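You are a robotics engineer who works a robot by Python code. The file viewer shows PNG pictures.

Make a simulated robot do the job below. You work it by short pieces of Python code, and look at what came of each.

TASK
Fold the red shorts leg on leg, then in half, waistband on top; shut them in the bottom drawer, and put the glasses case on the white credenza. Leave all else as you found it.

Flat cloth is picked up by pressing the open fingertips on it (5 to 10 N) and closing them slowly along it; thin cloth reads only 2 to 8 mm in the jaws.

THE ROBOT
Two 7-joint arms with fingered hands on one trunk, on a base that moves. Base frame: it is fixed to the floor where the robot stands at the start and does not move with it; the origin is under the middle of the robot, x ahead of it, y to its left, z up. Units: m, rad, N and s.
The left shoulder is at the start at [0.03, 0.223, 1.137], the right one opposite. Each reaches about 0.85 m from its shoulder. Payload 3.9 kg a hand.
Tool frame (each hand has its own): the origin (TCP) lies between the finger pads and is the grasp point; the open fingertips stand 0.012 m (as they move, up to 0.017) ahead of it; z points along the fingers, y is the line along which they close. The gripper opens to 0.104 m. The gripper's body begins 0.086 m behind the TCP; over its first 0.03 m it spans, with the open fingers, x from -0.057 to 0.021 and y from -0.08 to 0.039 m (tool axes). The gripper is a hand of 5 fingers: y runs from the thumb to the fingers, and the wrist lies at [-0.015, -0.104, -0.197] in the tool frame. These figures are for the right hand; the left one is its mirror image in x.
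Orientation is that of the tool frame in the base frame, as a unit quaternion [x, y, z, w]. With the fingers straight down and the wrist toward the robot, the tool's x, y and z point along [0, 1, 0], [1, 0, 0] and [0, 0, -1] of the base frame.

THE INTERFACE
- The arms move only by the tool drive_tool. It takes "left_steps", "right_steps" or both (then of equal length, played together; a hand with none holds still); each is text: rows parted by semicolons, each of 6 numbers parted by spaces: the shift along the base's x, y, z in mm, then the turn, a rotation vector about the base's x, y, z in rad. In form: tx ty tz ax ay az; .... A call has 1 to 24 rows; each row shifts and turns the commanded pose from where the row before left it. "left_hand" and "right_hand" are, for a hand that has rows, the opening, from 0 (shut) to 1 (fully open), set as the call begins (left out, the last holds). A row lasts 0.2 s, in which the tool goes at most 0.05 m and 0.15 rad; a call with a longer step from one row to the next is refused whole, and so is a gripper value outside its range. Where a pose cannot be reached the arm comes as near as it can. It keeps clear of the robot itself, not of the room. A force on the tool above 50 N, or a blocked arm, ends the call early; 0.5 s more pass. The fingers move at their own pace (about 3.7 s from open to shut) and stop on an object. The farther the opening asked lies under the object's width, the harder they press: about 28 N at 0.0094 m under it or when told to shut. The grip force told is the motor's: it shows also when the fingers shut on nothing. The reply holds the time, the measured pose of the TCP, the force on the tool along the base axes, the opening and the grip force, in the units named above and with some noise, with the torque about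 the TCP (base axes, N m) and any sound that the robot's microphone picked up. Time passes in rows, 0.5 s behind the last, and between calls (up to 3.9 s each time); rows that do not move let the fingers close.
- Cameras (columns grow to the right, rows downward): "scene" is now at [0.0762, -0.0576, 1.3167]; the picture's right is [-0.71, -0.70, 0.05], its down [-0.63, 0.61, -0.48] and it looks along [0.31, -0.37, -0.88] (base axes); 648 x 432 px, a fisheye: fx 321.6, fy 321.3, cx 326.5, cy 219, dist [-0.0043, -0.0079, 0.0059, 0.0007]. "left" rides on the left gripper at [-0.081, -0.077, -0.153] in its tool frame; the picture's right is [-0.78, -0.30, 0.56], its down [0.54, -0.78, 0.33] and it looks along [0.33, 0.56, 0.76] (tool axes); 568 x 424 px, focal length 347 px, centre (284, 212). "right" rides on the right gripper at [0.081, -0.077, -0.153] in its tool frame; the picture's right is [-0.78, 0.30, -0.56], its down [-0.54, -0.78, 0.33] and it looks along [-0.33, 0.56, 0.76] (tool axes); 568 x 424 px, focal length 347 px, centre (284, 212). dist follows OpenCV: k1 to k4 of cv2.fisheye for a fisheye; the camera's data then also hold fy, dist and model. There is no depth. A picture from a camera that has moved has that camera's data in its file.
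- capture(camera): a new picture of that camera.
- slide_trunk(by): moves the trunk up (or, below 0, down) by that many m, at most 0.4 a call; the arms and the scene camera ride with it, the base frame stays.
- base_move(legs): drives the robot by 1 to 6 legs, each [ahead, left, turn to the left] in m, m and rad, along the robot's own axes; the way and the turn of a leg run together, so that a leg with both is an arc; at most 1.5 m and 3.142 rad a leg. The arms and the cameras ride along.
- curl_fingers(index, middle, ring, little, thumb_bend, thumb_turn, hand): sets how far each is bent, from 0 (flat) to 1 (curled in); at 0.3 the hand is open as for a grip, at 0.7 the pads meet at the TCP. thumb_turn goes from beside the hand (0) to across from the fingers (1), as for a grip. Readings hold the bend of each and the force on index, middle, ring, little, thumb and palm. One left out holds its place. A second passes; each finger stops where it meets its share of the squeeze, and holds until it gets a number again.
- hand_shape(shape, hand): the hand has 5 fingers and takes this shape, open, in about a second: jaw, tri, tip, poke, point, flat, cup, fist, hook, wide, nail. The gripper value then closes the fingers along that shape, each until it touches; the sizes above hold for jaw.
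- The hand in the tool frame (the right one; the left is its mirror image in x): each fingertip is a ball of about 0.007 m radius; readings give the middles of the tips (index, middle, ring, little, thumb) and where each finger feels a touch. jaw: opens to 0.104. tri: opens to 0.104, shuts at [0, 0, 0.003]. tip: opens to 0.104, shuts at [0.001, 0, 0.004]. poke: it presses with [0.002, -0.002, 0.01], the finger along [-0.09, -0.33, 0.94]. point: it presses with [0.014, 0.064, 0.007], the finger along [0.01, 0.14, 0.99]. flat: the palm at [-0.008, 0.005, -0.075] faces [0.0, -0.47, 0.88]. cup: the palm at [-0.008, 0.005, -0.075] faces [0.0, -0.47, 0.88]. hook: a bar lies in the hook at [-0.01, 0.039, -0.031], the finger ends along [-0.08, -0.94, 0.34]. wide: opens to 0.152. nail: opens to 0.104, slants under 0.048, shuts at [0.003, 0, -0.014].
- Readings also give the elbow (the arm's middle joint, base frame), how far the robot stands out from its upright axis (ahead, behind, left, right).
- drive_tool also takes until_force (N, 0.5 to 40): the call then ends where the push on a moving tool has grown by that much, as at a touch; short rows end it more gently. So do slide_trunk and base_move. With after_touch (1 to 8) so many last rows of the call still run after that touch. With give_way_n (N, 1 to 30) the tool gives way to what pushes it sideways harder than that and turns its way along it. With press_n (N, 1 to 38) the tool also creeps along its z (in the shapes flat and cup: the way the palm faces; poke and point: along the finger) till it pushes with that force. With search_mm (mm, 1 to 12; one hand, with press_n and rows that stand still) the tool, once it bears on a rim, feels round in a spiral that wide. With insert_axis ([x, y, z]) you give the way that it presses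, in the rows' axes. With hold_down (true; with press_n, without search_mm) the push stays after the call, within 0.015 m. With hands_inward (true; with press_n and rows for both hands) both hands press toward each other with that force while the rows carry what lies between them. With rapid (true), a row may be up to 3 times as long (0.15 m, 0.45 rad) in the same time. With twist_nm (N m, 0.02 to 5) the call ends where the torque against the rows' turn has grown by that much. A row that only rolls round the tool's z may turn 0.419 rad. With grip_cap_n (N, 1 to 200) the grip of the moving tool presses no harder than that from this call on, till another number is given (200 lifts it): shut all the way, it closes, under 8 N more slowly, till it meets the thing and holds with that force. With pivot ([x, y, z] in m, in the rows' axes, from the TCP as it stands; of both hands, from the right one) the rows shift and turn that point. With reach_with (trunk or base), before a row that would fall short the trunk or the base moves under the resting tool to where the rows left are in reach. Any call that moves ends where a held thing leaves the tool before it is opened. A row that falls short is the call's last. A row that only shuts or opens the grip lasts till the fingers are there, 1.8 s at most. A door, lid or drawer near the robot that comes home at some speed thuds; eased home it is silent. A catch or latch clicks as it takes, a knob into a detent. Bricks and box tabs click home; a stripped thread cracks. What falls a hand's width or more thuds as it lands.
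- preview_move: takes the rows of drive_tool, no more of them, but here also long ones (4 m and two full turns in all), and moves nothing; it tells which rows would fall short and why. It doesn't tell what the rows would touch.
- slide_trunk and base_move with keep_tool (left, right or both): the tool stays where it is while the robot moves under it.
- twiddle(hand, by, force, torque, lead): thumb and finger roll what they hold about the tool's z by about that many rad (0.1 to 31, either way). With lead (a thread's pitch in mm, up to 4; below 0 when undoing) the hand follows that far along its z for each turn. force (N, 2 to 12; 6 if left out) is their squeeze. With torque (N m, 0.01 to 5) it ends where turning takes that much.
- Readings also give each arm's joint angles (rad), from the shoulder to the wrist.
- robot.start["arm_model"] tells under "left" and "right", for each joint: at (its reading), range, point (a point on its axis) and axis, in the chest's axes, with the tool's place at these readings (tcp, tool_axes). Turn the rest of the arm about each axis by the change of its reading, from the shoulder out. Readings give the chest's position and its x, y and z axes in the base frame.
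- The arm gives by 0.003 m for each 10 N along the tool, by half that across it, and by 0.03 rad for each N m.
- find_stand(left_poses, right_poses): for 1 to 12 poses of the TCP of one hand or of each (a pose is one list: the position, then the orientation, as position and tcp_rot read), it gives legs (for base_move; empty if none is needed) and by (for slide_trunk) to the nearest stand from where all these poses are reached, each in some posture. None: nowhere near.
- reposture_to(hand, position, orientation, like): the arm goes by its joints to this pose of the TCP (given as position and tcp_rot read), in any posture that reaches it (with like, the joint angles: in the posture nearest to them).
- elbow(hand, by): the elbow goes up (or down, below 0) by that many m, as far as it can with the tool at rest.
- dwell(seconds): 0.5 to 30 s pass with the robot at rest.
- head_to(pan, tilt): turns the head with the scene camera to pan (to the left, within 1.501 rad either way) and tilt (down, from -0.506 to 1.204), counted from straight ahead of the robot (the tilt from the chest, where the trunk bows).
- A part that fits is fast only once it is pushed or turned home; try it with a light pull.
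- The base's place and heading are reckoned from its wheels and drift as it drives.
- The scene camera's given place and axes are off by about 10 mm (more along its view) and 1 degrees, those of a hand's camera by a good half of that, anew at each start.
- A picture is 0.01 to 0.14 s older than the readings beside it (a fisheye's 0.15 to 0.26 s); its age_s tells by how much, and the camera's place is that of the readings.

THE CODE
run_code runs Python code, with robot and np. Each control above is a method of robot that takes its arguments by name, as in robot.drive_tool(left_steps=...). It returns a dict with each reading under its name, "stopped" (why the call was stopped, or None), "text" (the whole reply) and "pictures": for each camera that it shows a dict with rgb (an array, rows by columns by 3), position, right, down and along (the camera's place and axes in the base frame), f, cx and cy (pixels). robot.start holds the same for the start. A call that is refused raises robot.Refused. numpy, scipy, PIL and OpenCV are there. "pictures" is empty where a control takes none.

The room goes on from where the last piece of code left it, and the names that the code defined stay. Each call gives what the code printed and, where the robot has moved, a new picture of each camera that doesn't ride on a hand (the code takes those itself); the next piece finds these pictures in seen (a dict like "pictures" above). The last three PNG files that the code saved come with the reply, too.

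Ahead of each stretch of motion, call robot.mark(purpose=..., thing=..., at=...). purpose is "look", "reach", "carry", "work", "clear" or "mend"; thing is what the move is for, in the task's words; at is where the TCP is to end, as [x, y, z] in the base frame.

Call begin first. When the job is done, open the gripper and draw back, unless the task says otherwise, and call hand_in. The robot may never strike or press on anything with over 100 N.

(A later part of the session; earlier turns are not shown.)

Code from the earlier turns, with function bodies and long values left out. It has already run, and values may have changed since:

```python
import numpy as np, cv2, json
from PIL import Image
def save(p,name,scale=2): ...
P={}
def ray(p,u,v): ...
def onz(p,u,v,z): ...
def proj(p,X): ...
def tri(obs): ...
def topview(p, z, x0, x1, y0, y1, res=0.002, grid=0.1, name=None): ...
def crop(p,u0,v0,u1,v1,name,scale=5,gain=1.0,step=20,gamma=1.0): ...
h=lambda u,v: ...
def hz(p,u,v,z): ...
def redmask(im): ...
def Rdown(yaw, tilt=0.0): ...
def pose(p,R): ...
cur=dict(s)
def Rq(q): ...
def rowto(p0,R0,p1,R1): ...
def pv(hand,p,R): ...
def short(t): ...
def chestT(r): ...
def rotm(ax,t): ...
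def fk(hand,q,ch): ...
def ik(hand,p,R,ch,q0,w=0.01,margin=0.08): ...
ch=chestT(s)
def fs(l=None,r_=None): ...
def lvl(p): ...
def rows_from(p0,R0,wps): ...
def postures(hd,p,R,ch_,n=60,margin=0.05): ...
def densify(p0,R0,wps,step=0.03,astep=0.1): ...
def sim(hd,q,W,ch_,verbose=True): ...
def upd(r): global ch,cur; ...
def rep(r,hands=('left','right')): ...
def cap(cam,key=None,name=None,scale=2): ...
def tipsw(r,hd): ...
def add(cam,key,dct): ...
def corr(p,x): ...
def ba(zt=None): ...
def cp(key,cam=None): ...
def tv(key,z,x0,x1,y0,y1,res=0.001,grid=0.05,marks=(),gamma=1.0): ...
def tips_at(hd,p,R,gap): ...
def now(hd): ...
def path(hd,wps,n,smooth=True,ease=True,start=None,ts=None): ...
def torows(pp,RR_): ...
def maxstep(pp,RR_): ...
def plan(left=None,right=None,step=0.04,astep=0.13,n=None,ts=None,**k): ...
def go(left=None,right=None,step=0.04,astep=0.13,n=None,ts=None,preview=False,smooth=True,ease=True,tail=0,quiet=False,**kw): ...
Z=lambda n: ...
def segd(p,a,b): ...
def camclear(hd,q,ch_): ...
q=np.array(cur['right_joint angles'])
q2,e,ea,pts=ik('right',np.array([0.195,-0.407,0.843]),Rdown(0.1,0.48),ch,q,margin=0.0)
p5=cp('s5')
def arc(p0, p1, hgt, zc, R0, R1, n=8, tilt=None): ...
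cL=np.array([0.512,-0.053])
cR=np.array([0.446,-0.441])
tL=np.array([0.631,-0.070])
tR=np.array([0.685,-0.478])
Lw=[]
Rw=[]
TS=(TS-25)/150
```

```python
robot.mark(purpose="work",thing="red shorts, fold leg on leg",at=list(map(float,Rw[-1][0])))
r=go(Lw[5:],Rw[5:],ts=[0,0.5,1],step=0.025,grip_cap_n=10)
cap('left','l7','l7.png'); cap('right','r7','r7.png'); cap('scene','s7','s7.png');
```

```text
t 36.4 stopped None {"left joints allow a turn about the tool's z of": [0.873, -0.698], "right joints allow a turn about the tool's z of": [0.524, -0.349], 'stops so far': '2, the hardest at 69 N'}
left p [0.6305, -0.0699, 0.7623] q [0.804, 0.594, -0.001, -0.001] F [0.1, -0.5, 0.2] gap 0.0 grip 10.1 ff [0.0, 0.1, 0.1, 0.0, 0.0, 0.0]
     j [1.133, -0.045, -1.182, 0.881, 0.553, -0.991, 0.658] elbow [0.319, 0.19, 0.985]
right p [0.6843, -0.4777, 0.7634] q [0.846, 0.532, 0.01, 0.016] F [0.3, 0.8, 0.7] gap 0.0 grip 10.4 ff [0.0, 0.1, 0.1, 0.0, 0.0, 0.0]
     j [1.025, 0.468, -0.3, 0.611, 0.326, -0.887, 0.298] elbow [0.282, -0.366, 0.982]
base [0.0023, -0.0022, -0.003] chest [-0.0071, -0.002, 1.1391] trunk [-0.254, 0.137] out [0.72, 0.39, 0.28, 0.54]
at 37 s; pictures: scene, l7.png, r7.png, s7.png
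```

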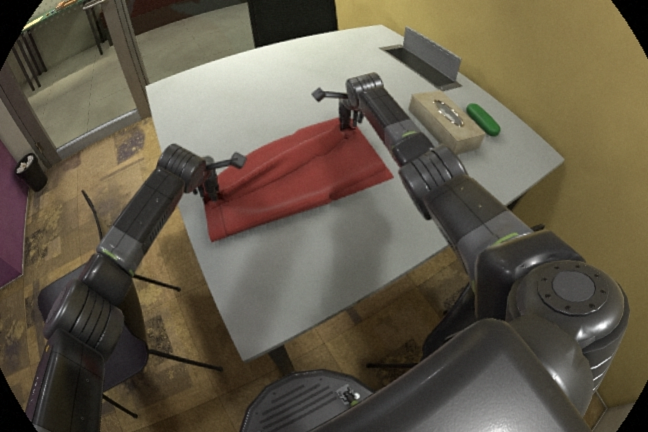

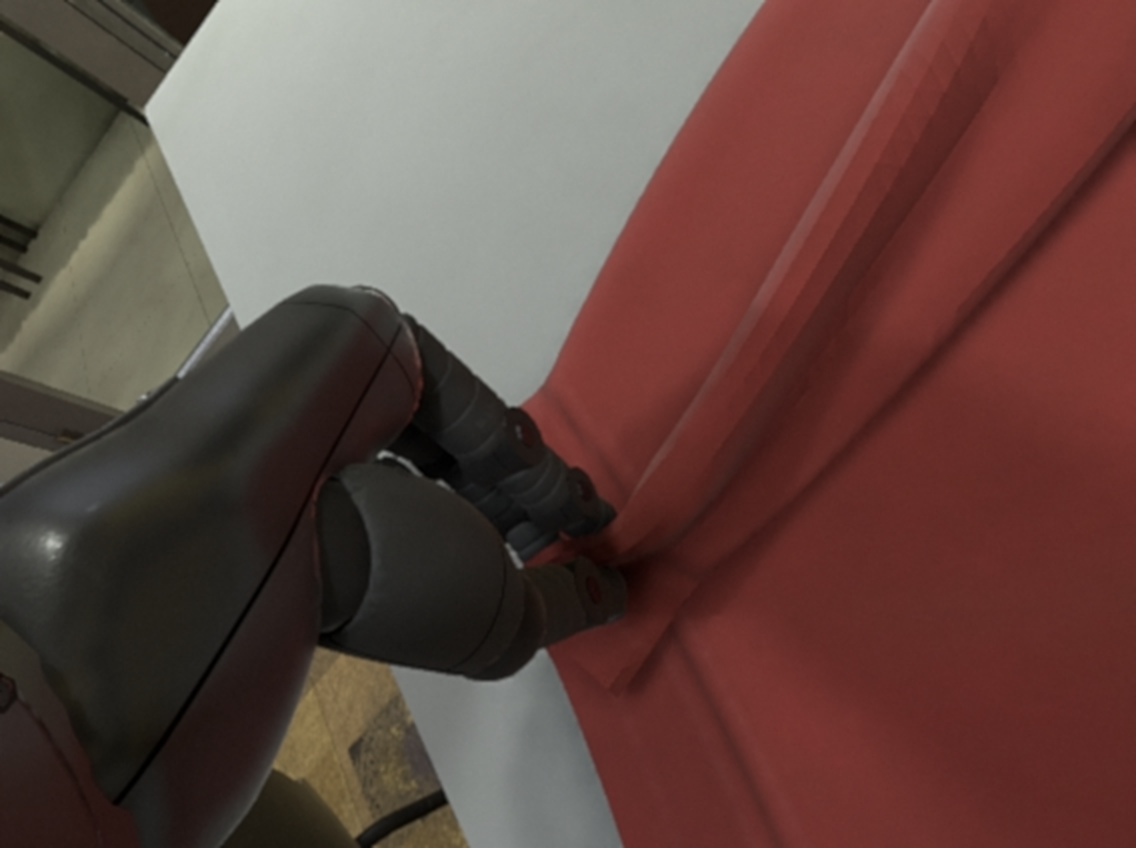

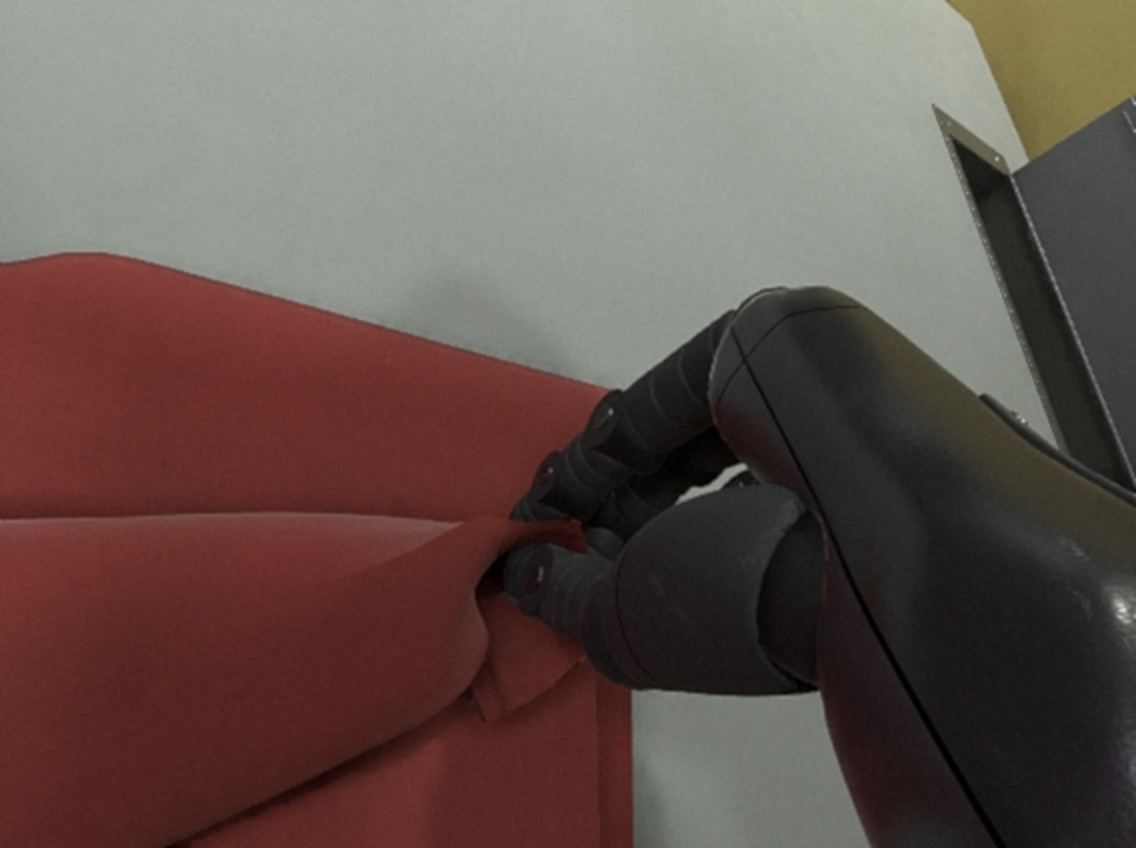

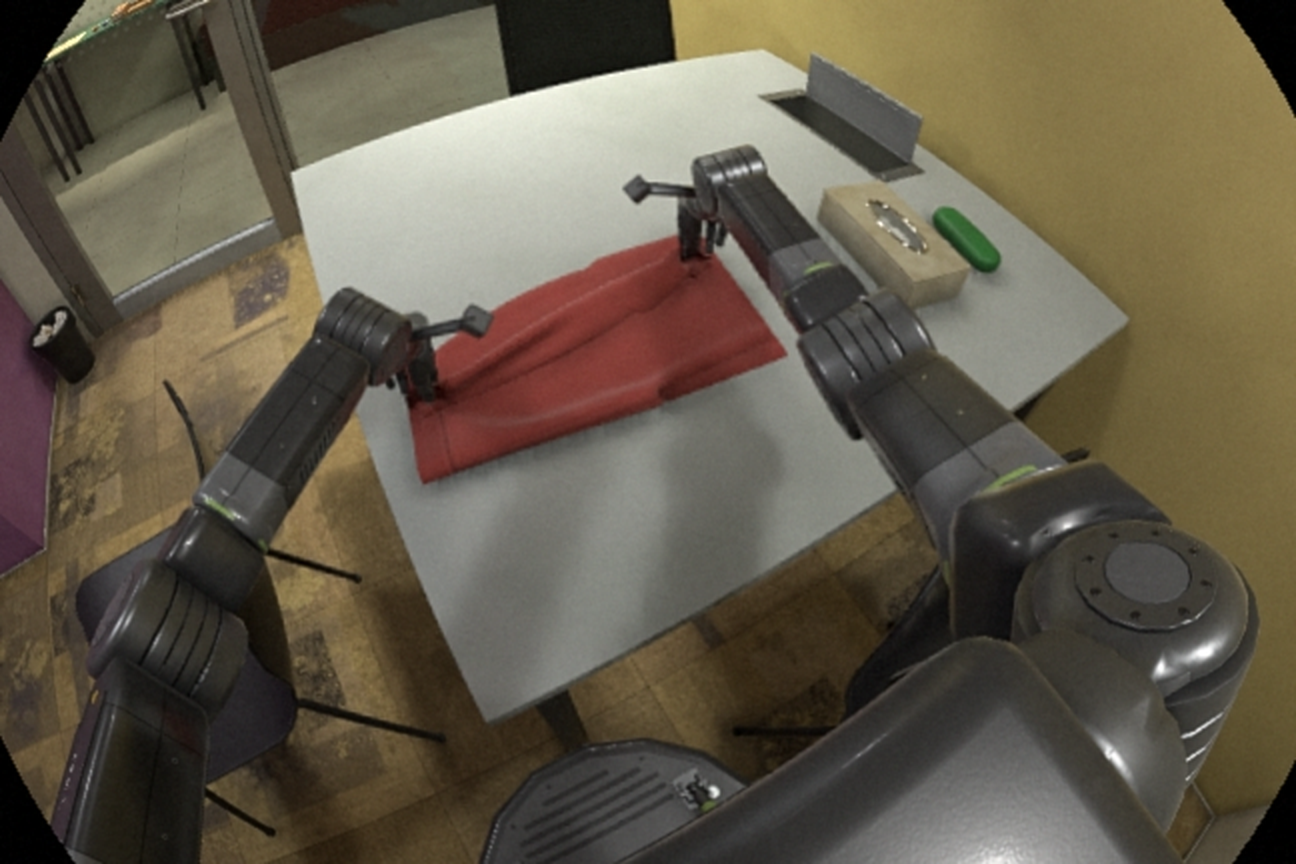

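```python
robot.mark(purpose="clear",thing="red shorts",at=[0.684,-0.478,0.767])
r=upd(robot.drive_tool(left_steps='; '.join(['0 0 0.5 0 0 0']*8+['0 0 0 0 0 0']*7),right_steps='; '.join(['0 0 0.5 0 0 0']*8+['0 0 0 0 0 0']*7),left_hand=0.8,right_hand=0.8)); rep(r)
cap('left','l8','l8.png'); cap('right','r8','r8.png'); cap('scene','s8','s8.png');
```

```text
t 40.3 stopped None {'left_mean force': [-0.15, 0.03, -0.1], 'right_mean force': [-0.05, 0.1, -0.13], "left joints allow a turn about the tool's z of": [0.873, -0.873], "right joints allow a turn about the tool's z of": [0.524, -0.349], 'stops so far': '2, the hardest at 69 N'}
left p [0.6306, -0.0699, 0.7662] q [0.805, 0.593, -0.001, -0.001] F [-0.1, 0.1, -0.2] gap 0.0825 grip 0.0 ff [0.0, 0.0, 0.0, 0.0, 0.0, 0.0]
     j [1.197, -0.021, -1.319, 0.892, 0.656, -0.962, 0.726] elbow [0.328, 0.197, 1.002]
right p [0.684, -0.478, 0.766] q [0.847, 0.531, 0.01, 0.016] F [0.0, 0.3, 0.0] gap 0.084 grip 0.0 ff [0.0, 0.0, 0.0, 0.0, 0.0, 0.1]
     j [1.021, 0.471, -0.3, 0.625, 0.325, -0.897, 0.302] elbow [0.281, -0.367, 0.982]
base [0.0023, -0.0022, -0.003] chest [-0.0071, -0.0021, 1.1391] trunk [-0.254, 0.137] out [0.75, 0.39, 0.28, 0.55]
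at 40 s; pictures: scene, l8.png, r8.png, s8.png
```

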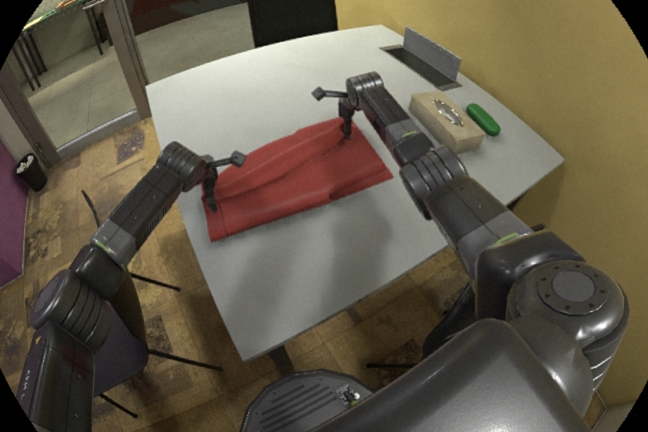

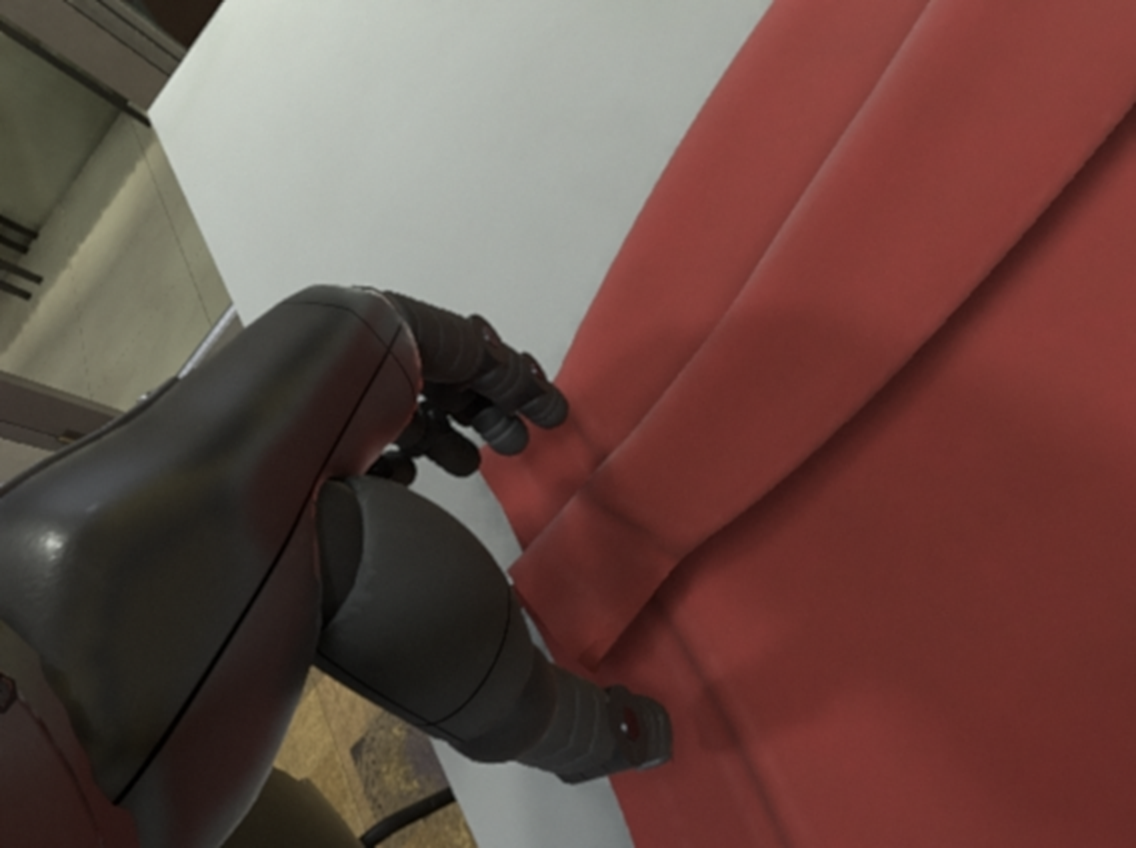

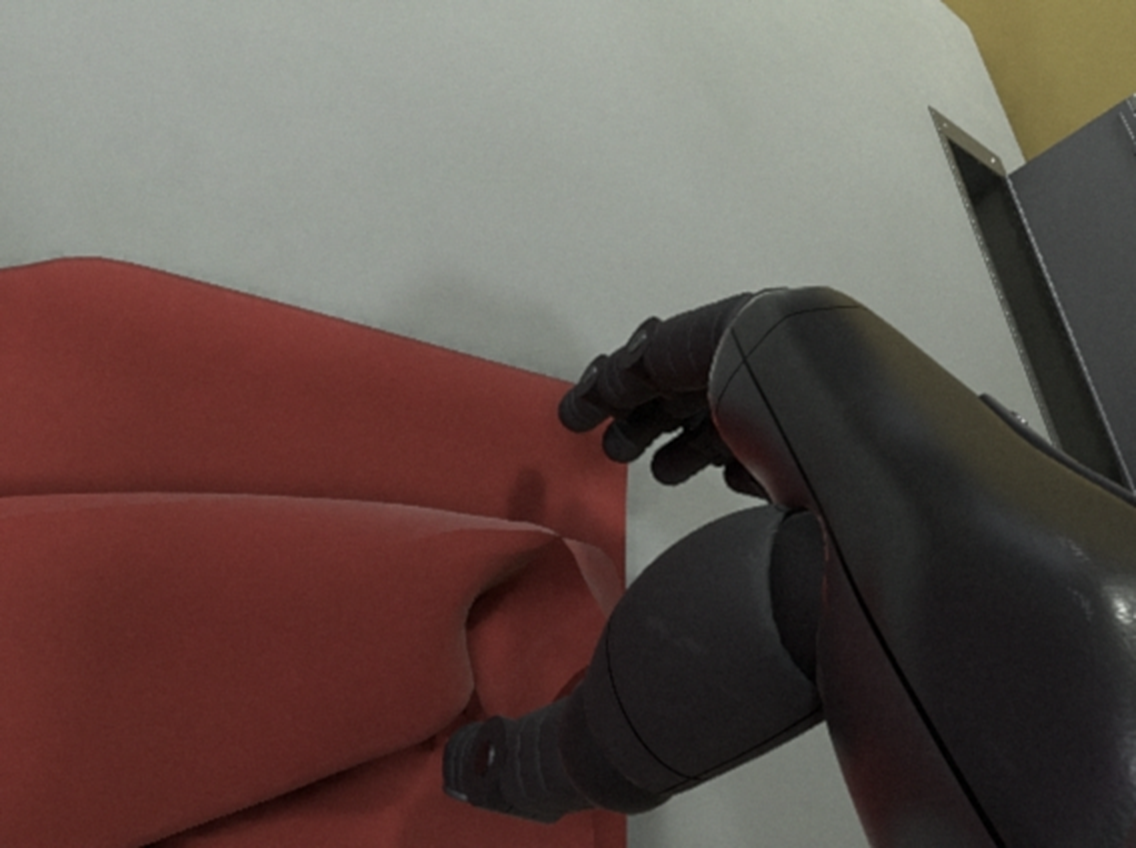

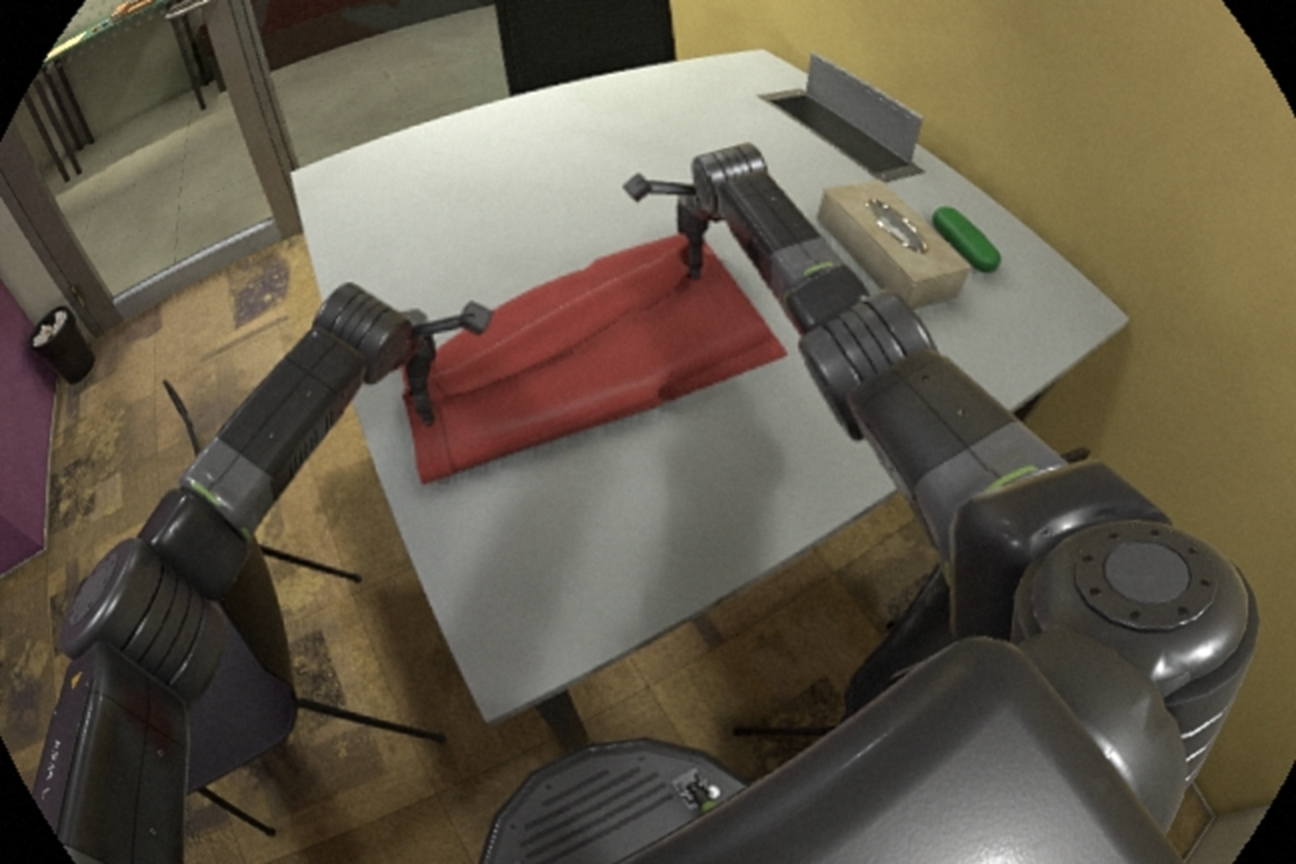

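```python
def enh(im,g=2.2):
    f=im.astype(np.float32); bl=cv2.GaussianBlur(f,(0,0),12); return np.clip(bl*1.25+(f-bl)*g,0,255).astype(np.uint8)
Image.fromarray(np.hstack([enh(tv(k,0.742,0.42,0.82,-0.58,0.04,res=0.001)) for k in('s8',)]+[np.maximum(enh(tv('l8',0.742,0.42,0.82,-0.58,0.04,res=0.001))*(np.arange(620)<310)[None,:,None].astype(np.uint8),enh(tv('r8',0.742,0.42,0.82,-0.58,0.04,res=0.001))*(np.arange(620)>=310)[None,:,None].astype(np.uint8))])).resize((1860,600)).save('top.png')
```

```text
at 40 s; pictures: top.png
```

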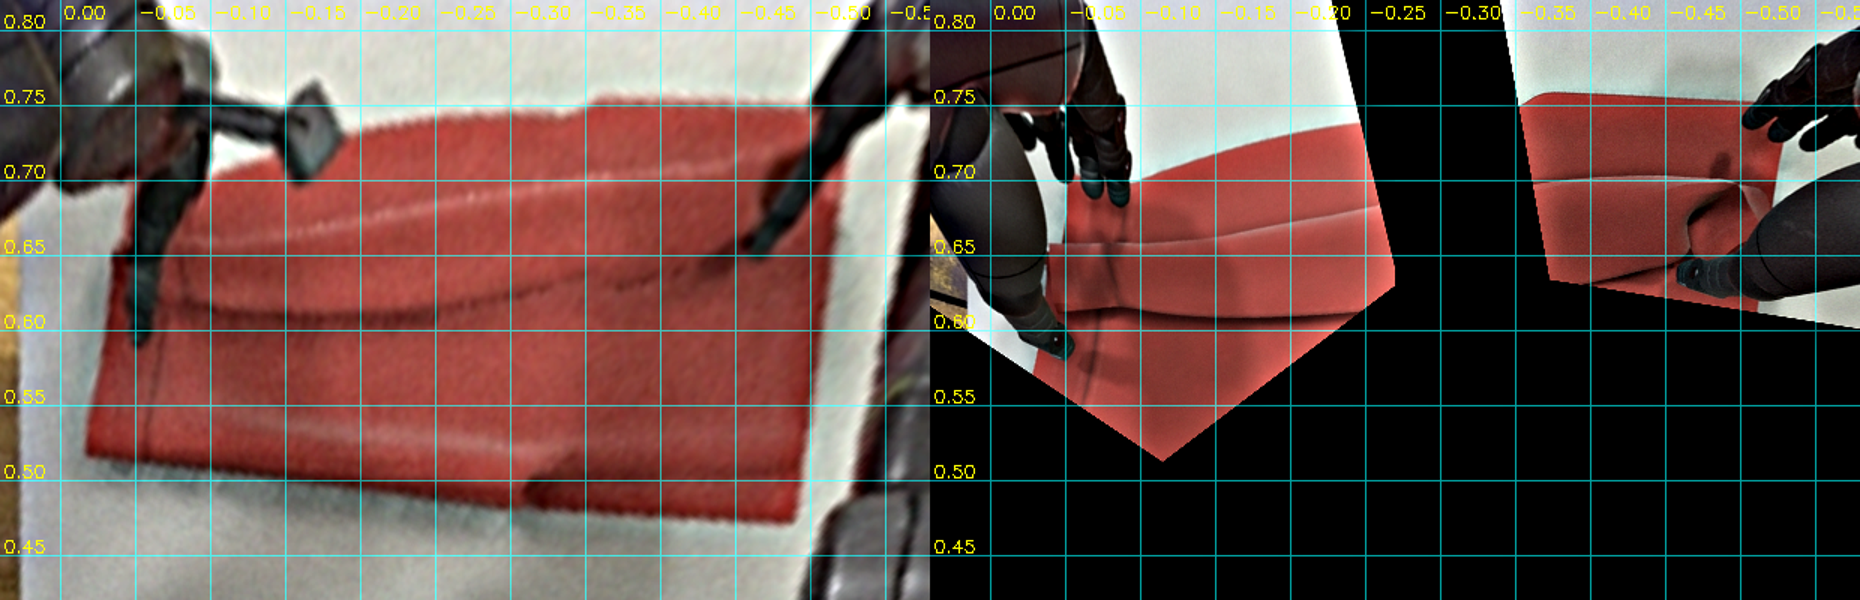

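```python
def tcp_for(pt,R,off): return np.array(pt)-R@np.array(off)
TH=[0,-0.0105,0.003]
RLs=Rdown(-0.3,0.5); RRs=Rdown(-0.2,0.55)
sL=tcp_for([0.622,-0.13,0.760],RLs,TH); sR=tcp_for([0.643,-0.385,0.760],RRs,TH)
eL=tcp_for([0.725,-0.14,0.745],RLs,TH); eR=tcp_for([0.765,-0.395,0.745],RRs,TH)
Lw=[([0.63,-0.08,0.80],Rdown(-0.3,0.15)),(sL+[0,0,0.03],Rdown(-0.3,0.42)),(sL,RLs)]
Rw=[([0.675,-0.465,0.80],Rdown(-0.4,0.18)),(sR+[0,0,0.03],Rdown(-0.23,0.47)),(sR,RRs)]
t=go(Lw+[(eL,RLs)],Rw+[(eR,RRs)],ts=[0,.2,.5,.7,1],preview=True)
print(sim('right',np.array(cur['right_joint angles']),Rw+[(eR,RRs)],ch)[1:]); print(sim('left',np.array(cur['left_joint angles']),Lw+[(eL,RLs)],ch)[1:])
print('cams',sL+RLs@[-0.081,-0.077,-0.153],sR+RRs@[0.081,-0.077,-0.153])
```

```text
12 rows: ['left hand would fall short: row 11, 12 (row 11: joint 2 at its end (1 is at the shoulder); short by 0.006 m and 0.0 rad; the last pose is in reach with the trunk moved by -0.15 m; with reach_with the robot looks for a place from which the rows are in reach)']
    [ 0.675 -0.465  0.8  ] [ 0.84  0.54 -0.27  1.    0.3  -0.94  0.39] 0.0 0.0 elbow [ 0.24 -0.39  0.95]
    [ 0.65  -0.386  0.798] [ 0.5   0.53 -0.22  1.42  0.1  -0.73  0.52] 0.0 0.0 elbow [ 0.17 -0.38  0.89]
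    [ 0.65  -0.386  0.768] [ 0.44  0.49 -0.2   1.35  0.02 -0.53  0.55] 0.0 0.0 elbow [ 0.16 -0.37  0.87]
    [ 0.772 -0.396  0.753] [ 1.07  0.31 -0.51  0.27  0.18 -0.05  0.46] 0.0 0.0 elbow [ 0.31 -0.31  0.98]
(np.float64(4.8040624169823405e-05), np.float64(0.8728725208944758))
    [ 0.63 -0.08  0.8 ] [ 1.19  0.04 -1.33  1.09  0.48 -0.97  0.89] 0.0 0.0 elbow [0.33 0.22 1.  ]
    [ 0.629 -0.132  0.798] [ 1.08 -0.03 -1.36  1.09  0.02 -0.86  1.2 ] 0.0 0.0 elbow [0.31 0.19 0.97]
    [ 0.629 -0.132  0.768] [ 1.01 -0.04 -1.38  1.03 -0.19 -0.78  1.34] 0.0 0.0 elbow [0.3  0.19 0.95]
    [ 0.732 -0.142  0.753] [ 1.17 -0.37 -1.57  0.18 -0.16 -0.26  1.59] 0.026 0.028 elbow [0.3  0.09 1.  ]
(np.float64(0.02901253836547661), np.float64(0.9469934962364511))
cams [ 0.4709 -0.168   0.865 ] [ 0.5236 -0.2782  0.8582]
at 40 s; pictures: scene
```

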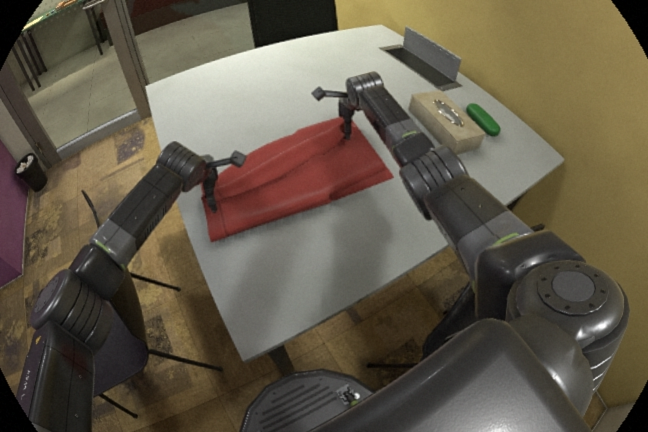

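```python
RLs=Rdown(-0.38,0.5)
sL=tcp_for([0.624,-0.12,0.762],RLs,TH); sR=tcp_for([0.645,-0.38,0.762],RRs,TH)
eL=tcp_for([0.705,-0.12,0.745],RLs,TH); eR=tcp_for([0.755,-0.39,0.745],RRs,TH)
Lw=[([0.63,-0.08,0.80],Rdown(-0.32,0.15)),(sL+[0,0,0.03],Rdown(-0.36,0.42)),(sL,RLs)]
Rw=[([0.675,-0.465,0.80],Rdown(-0.4,0.18)),(sR+[0,0,0.03],Rdown(-0.23,0.47)),(sR,RRs)]
t=go(Lw+[(eL,RLs)],Rw+[(eR,RRs)],ts=[0,.2,.5,.7,1],preview=True)
robot.mark(purpose="mend",thing="red shorts, curled side edge",at=list(map(float,sR)))
r=go(Lw,Rw,ts=[0,.22,.7,1],n=14,tail=3,left_hand=0.05,right_hand=0.05)
for hd in('left','right'): print(tipsw(cur,hd))
cap('left','l9','l9.png'); cap('right','r9','r9.png');
```

```text
13 rows: ['every row is in reach']
t 43.8 stopped None {'left_mean force': [-0.27, -0.74, -0.11], 'right_mean force': [-0.25, 0.15, 0.04], "left joints allow a turn about the tool's z of": [1.571, -0.873], "right joints allow a turn about the tool's z of": [2.618, -0.524], 'stops so far': '2, the hardest at 69 N'}
left p [0.631, -0.1227, 0.7691] q [0.802, 0.543, 0.139, 0.206] F [-0.4, -0.7, 0.0] gap 0.005 grip 0.1 ff [0.0, 0.0, 0.1, 0.0, 0.0, 0.1]
     j [1.002, 0.021, -1.347, 1.084, -0.147, -0.688, 1.25] elbow [0.296, 0.21, 0.945]
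right p [0.6523, -0.3812, 0.7709] q [0.746, 0.607, 0.173, 0.212] F [-0.3, 0.2, 0.0] gap 0.0071 grip 0.0 ff [0.0, 0.0, 0.0, 0.0, 0.0, 0.0]
     j [0.45, 0.482, -0.208, 1.363, -0.014, -0.548, 0.578] elbow [0.157, -0.371, 0.873]
base [0.0023, -0.0022, -0.003] chest [-0.0081, -0.0019, 1.1389] trunk [-0.254, 0.137] out [0.68, 0.39, 0.28, 0.44]
[[ 0.6392 -0.1323  0.7708]
 [ 0.6448 -0.1165  0.7704]
 [ 0.6498 -0.0999  0.7726]
 [ 0.6517 -0.0849  0.7849]
 [ 0.6236 -0.1194  0.7611]]
[[ 0.6636 -0.3778  0.772 ]
 [ 0.6602 -0.3945  0.7734]
 [ 0.6553 -0.4094  0.7751]
 [ 0.6478 -0.4249  0.7879]
 [ 0.6448 -0.3792  0.7623]]
at 44 s; pictures: scene, l9.png, r9.png
```

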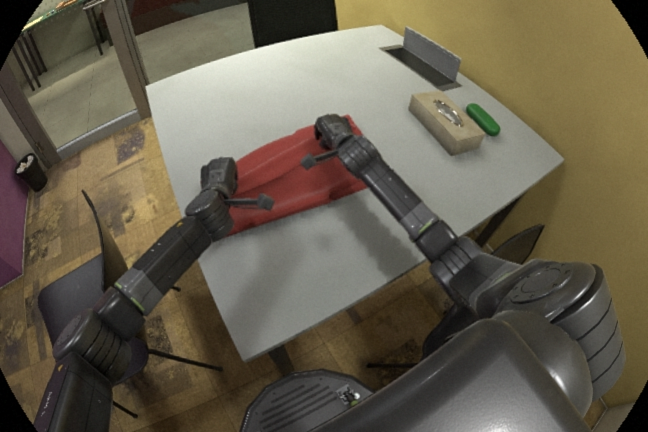

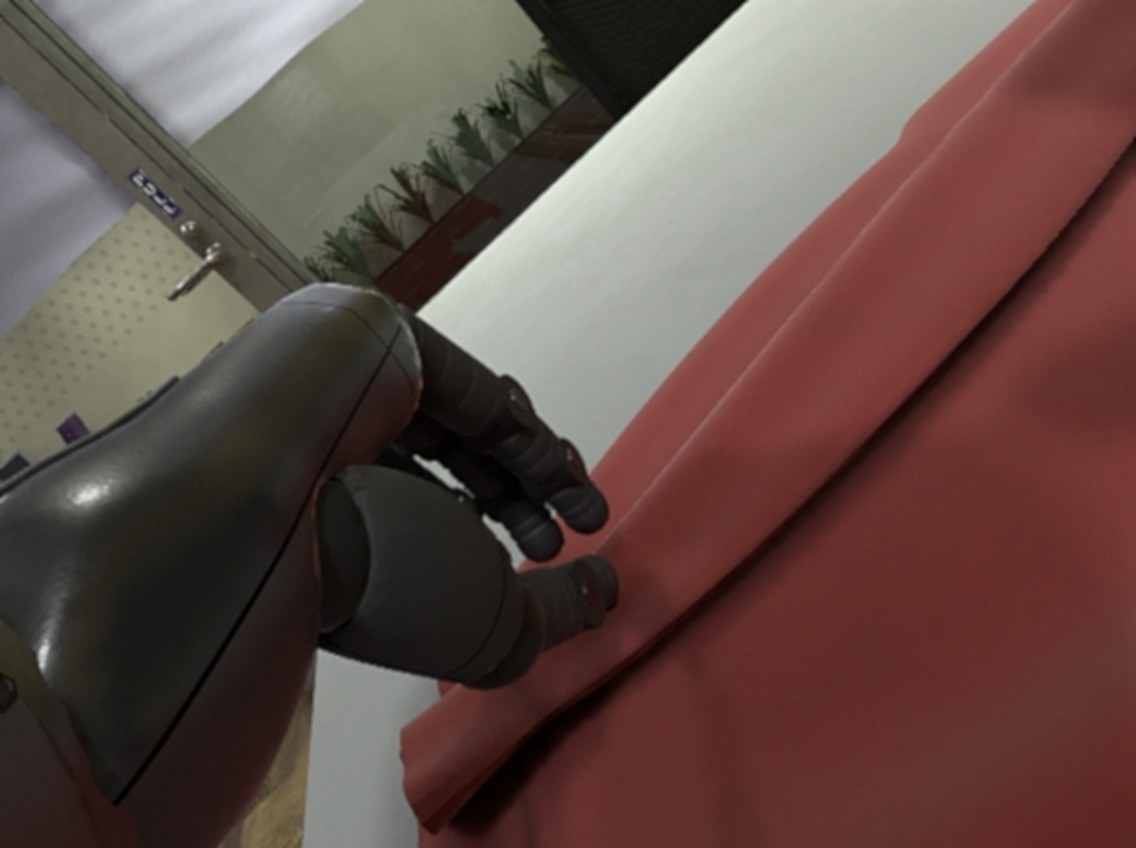

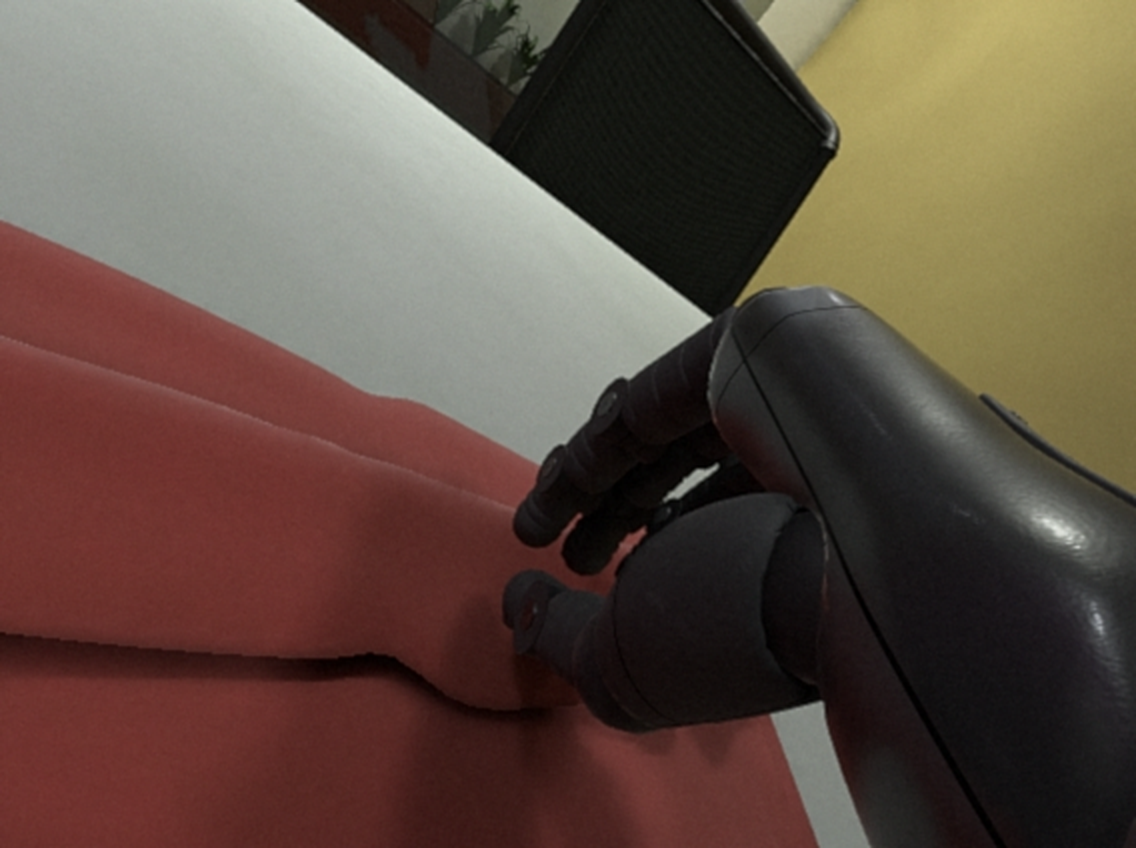

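```python
F0={hd:np.array(cur[hd+'_mean force']) for hd in('left','right')}
def dn(dl,dr,n=3,tail=3):
    kw={}
    if dl: kw['left_steps']='; '.join(['0 0 %.3f 0 0 0'%(-dl/n)]*n+['0 0 0 0 0 0']*tail)
    if dr: kw['right_steps']='; '.join(['0 0 %.3f 0 0 0'%(-dr/n)]*n+['0 0 0 0 0 0']*tail)
    r=upd(robot.drive_tool(**kw))
    for hd in('left','right'): print(hd,'thumb',tipsw(cur,hd)[4],'F',np.array(r[hd+'_force'])-F0[hd],r.get(hd+'_mean force'),r['stopped'])
    return r
robot.mark(purpose="mend",thing="red shorts, curled side edge",at=[0.652,-0.381,0.755])
r=dn(13,14,n=4)
cap('left','l10','l10.png'); cap('right','r10','r10.png');
```

```text
left thumb [ 0.6236 -0.119   0.7488] F [-0.13  0.04  0.11] [-0.38, -0.74, 0.01] None
right thumb [ 0.6444 -0.3789  0.7482] F [ 0.05 -0.15  0.16] [-0.14, 0.04, 0.03] None
at 45 s; pictures: scene, l10.png, r10.png
```

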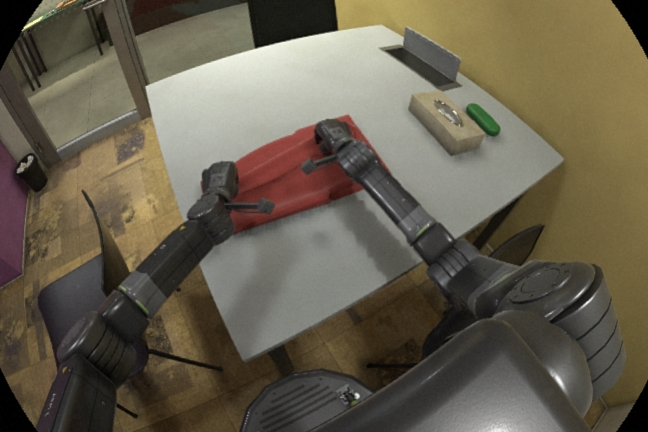

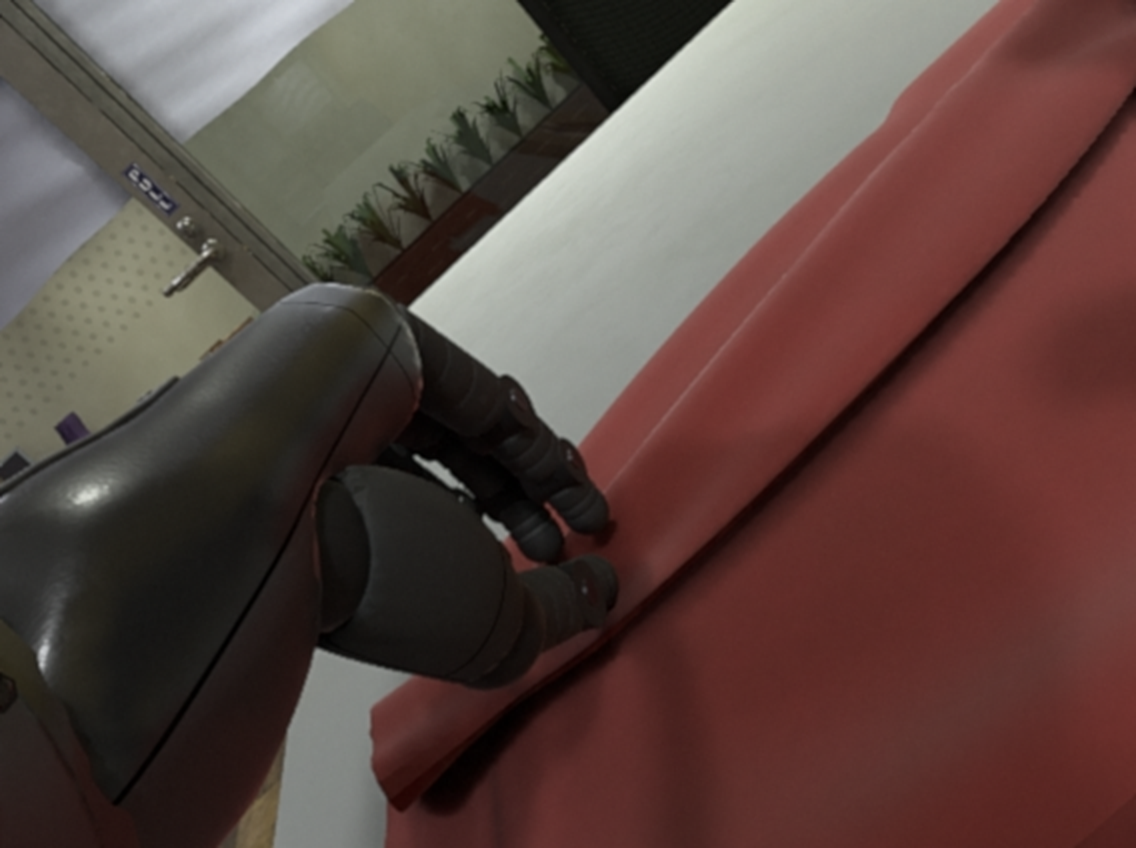

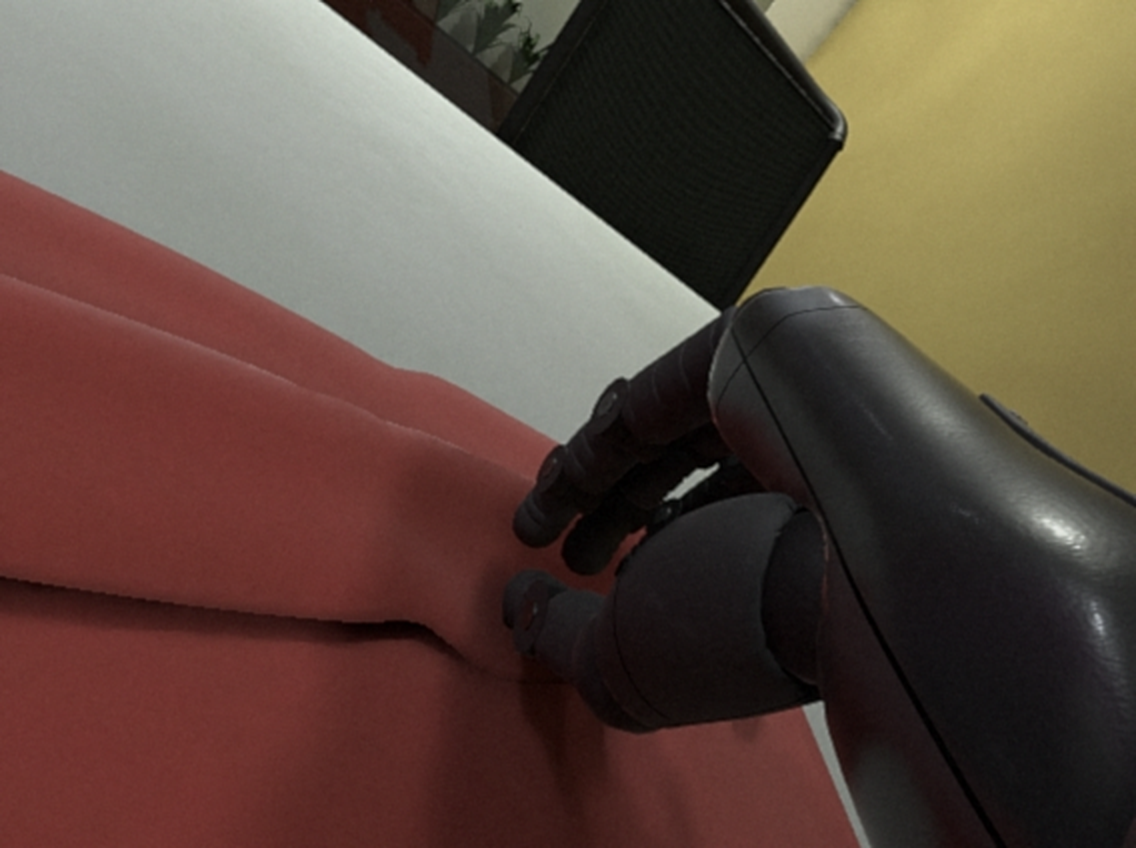

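```python
r=dn(3.5,3.5,n=2,tail=3)
```

```text
left thumb [ 0.6237 -0.1205  0.7454] F [-0.43  0.24  1.01] [-0.54, -0.37, 0.73] None
right thumb [ 0.6458 -0.3799  0.7461] F [-0.45  0.35  1.06] [-0.31, 0.3, 0.79] None
at 46 s; pictures: scene
```

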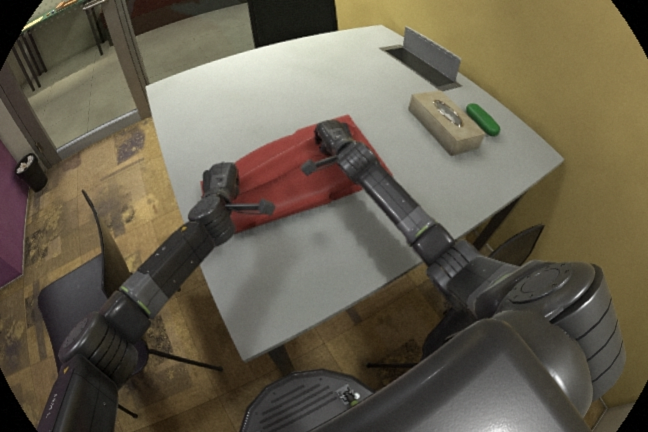

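```python
def rel(dl=None,dr=None,n=8,tail=0,**kw):
    if dl is not None: kw['left_steps']='; '.join(['%.3f %.3f %.3f 0 0 0'%tuple(np.array(dl)/n)]*n+['0 0 0 0 0 0']*tail)
    if dr is not None: kw['right_steps']='; '.join(['%.3f %.3f %.3f 0 0 0'%tuple(np.array(dr)/n)]*n+['0 0 0 0 0 0']*tail)
    r=upd(robot.drive_tool(**kw)); rep(r,[h_ for h_,d_ in(('left',dl),('right',dr)) if d_ is not None]); return r
robot.mark(purpose="mend",thing="red shorts, curled side edge",at=[0.76,-0.39,0.754])
r=rel([40,0,0],[52,-4,0],n=8)
for hd in('left','right'): print(hd,tipsw(cur,hd)[4])
cap('left','l11','l11.png'); cap('right','r11','r11.png'); cap('scene','s11','s11.png');
```

```text
t 48.5 stopped None {"left joints allow a turn about the tool's z of": [0.873, -0.698], "right joints allow a turn about the tool's z of": [1.571, -0.349], 'stops so far': '2, the hardest at 69 N'}
left p [0.6704, -0.1229, 0.7535] q [0.802, 0.543, 0.139, 0.206] F [-0.9, -0.8, 0.5] gap 0.0062 grip 0.1 ff [0.0, 0.0, 0.0, 0.0, 0.0, 0.0]
     j [1.105, -0.08, -1.492, 0.778, -0.122, -0.508, 1.412] elbow [0.31, 0.177, 0.973]
right p [0.7033, -0.3851, 0.7538] q [0.746, 0.607, 0.173, 0.211] F [-1.0, 0.5, 1.5] gap 0.0056 grip 0.1 ff [0.0, 0.1, 0.1, 0.1, 0.0, 0.0]
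     j [0.635, 0.414, -0.26, 1.038, -0.021, -0.401, 0.545] elbow [0.208, -0.35, 0.893]
base [0.0023, -0.0022, -0.003] chest [-0.0081, -0.0017, 1.1392] trunk [-0.254, 0.137] out [0.73, 0.39, 0.28, 0.44]
left [ 0.6619 -0.1196  0.7468]
right [ 0.6959 -0.3834  0.7445]
at 49 s; pictures: scene, l11.png, r11.png, s11.png
```

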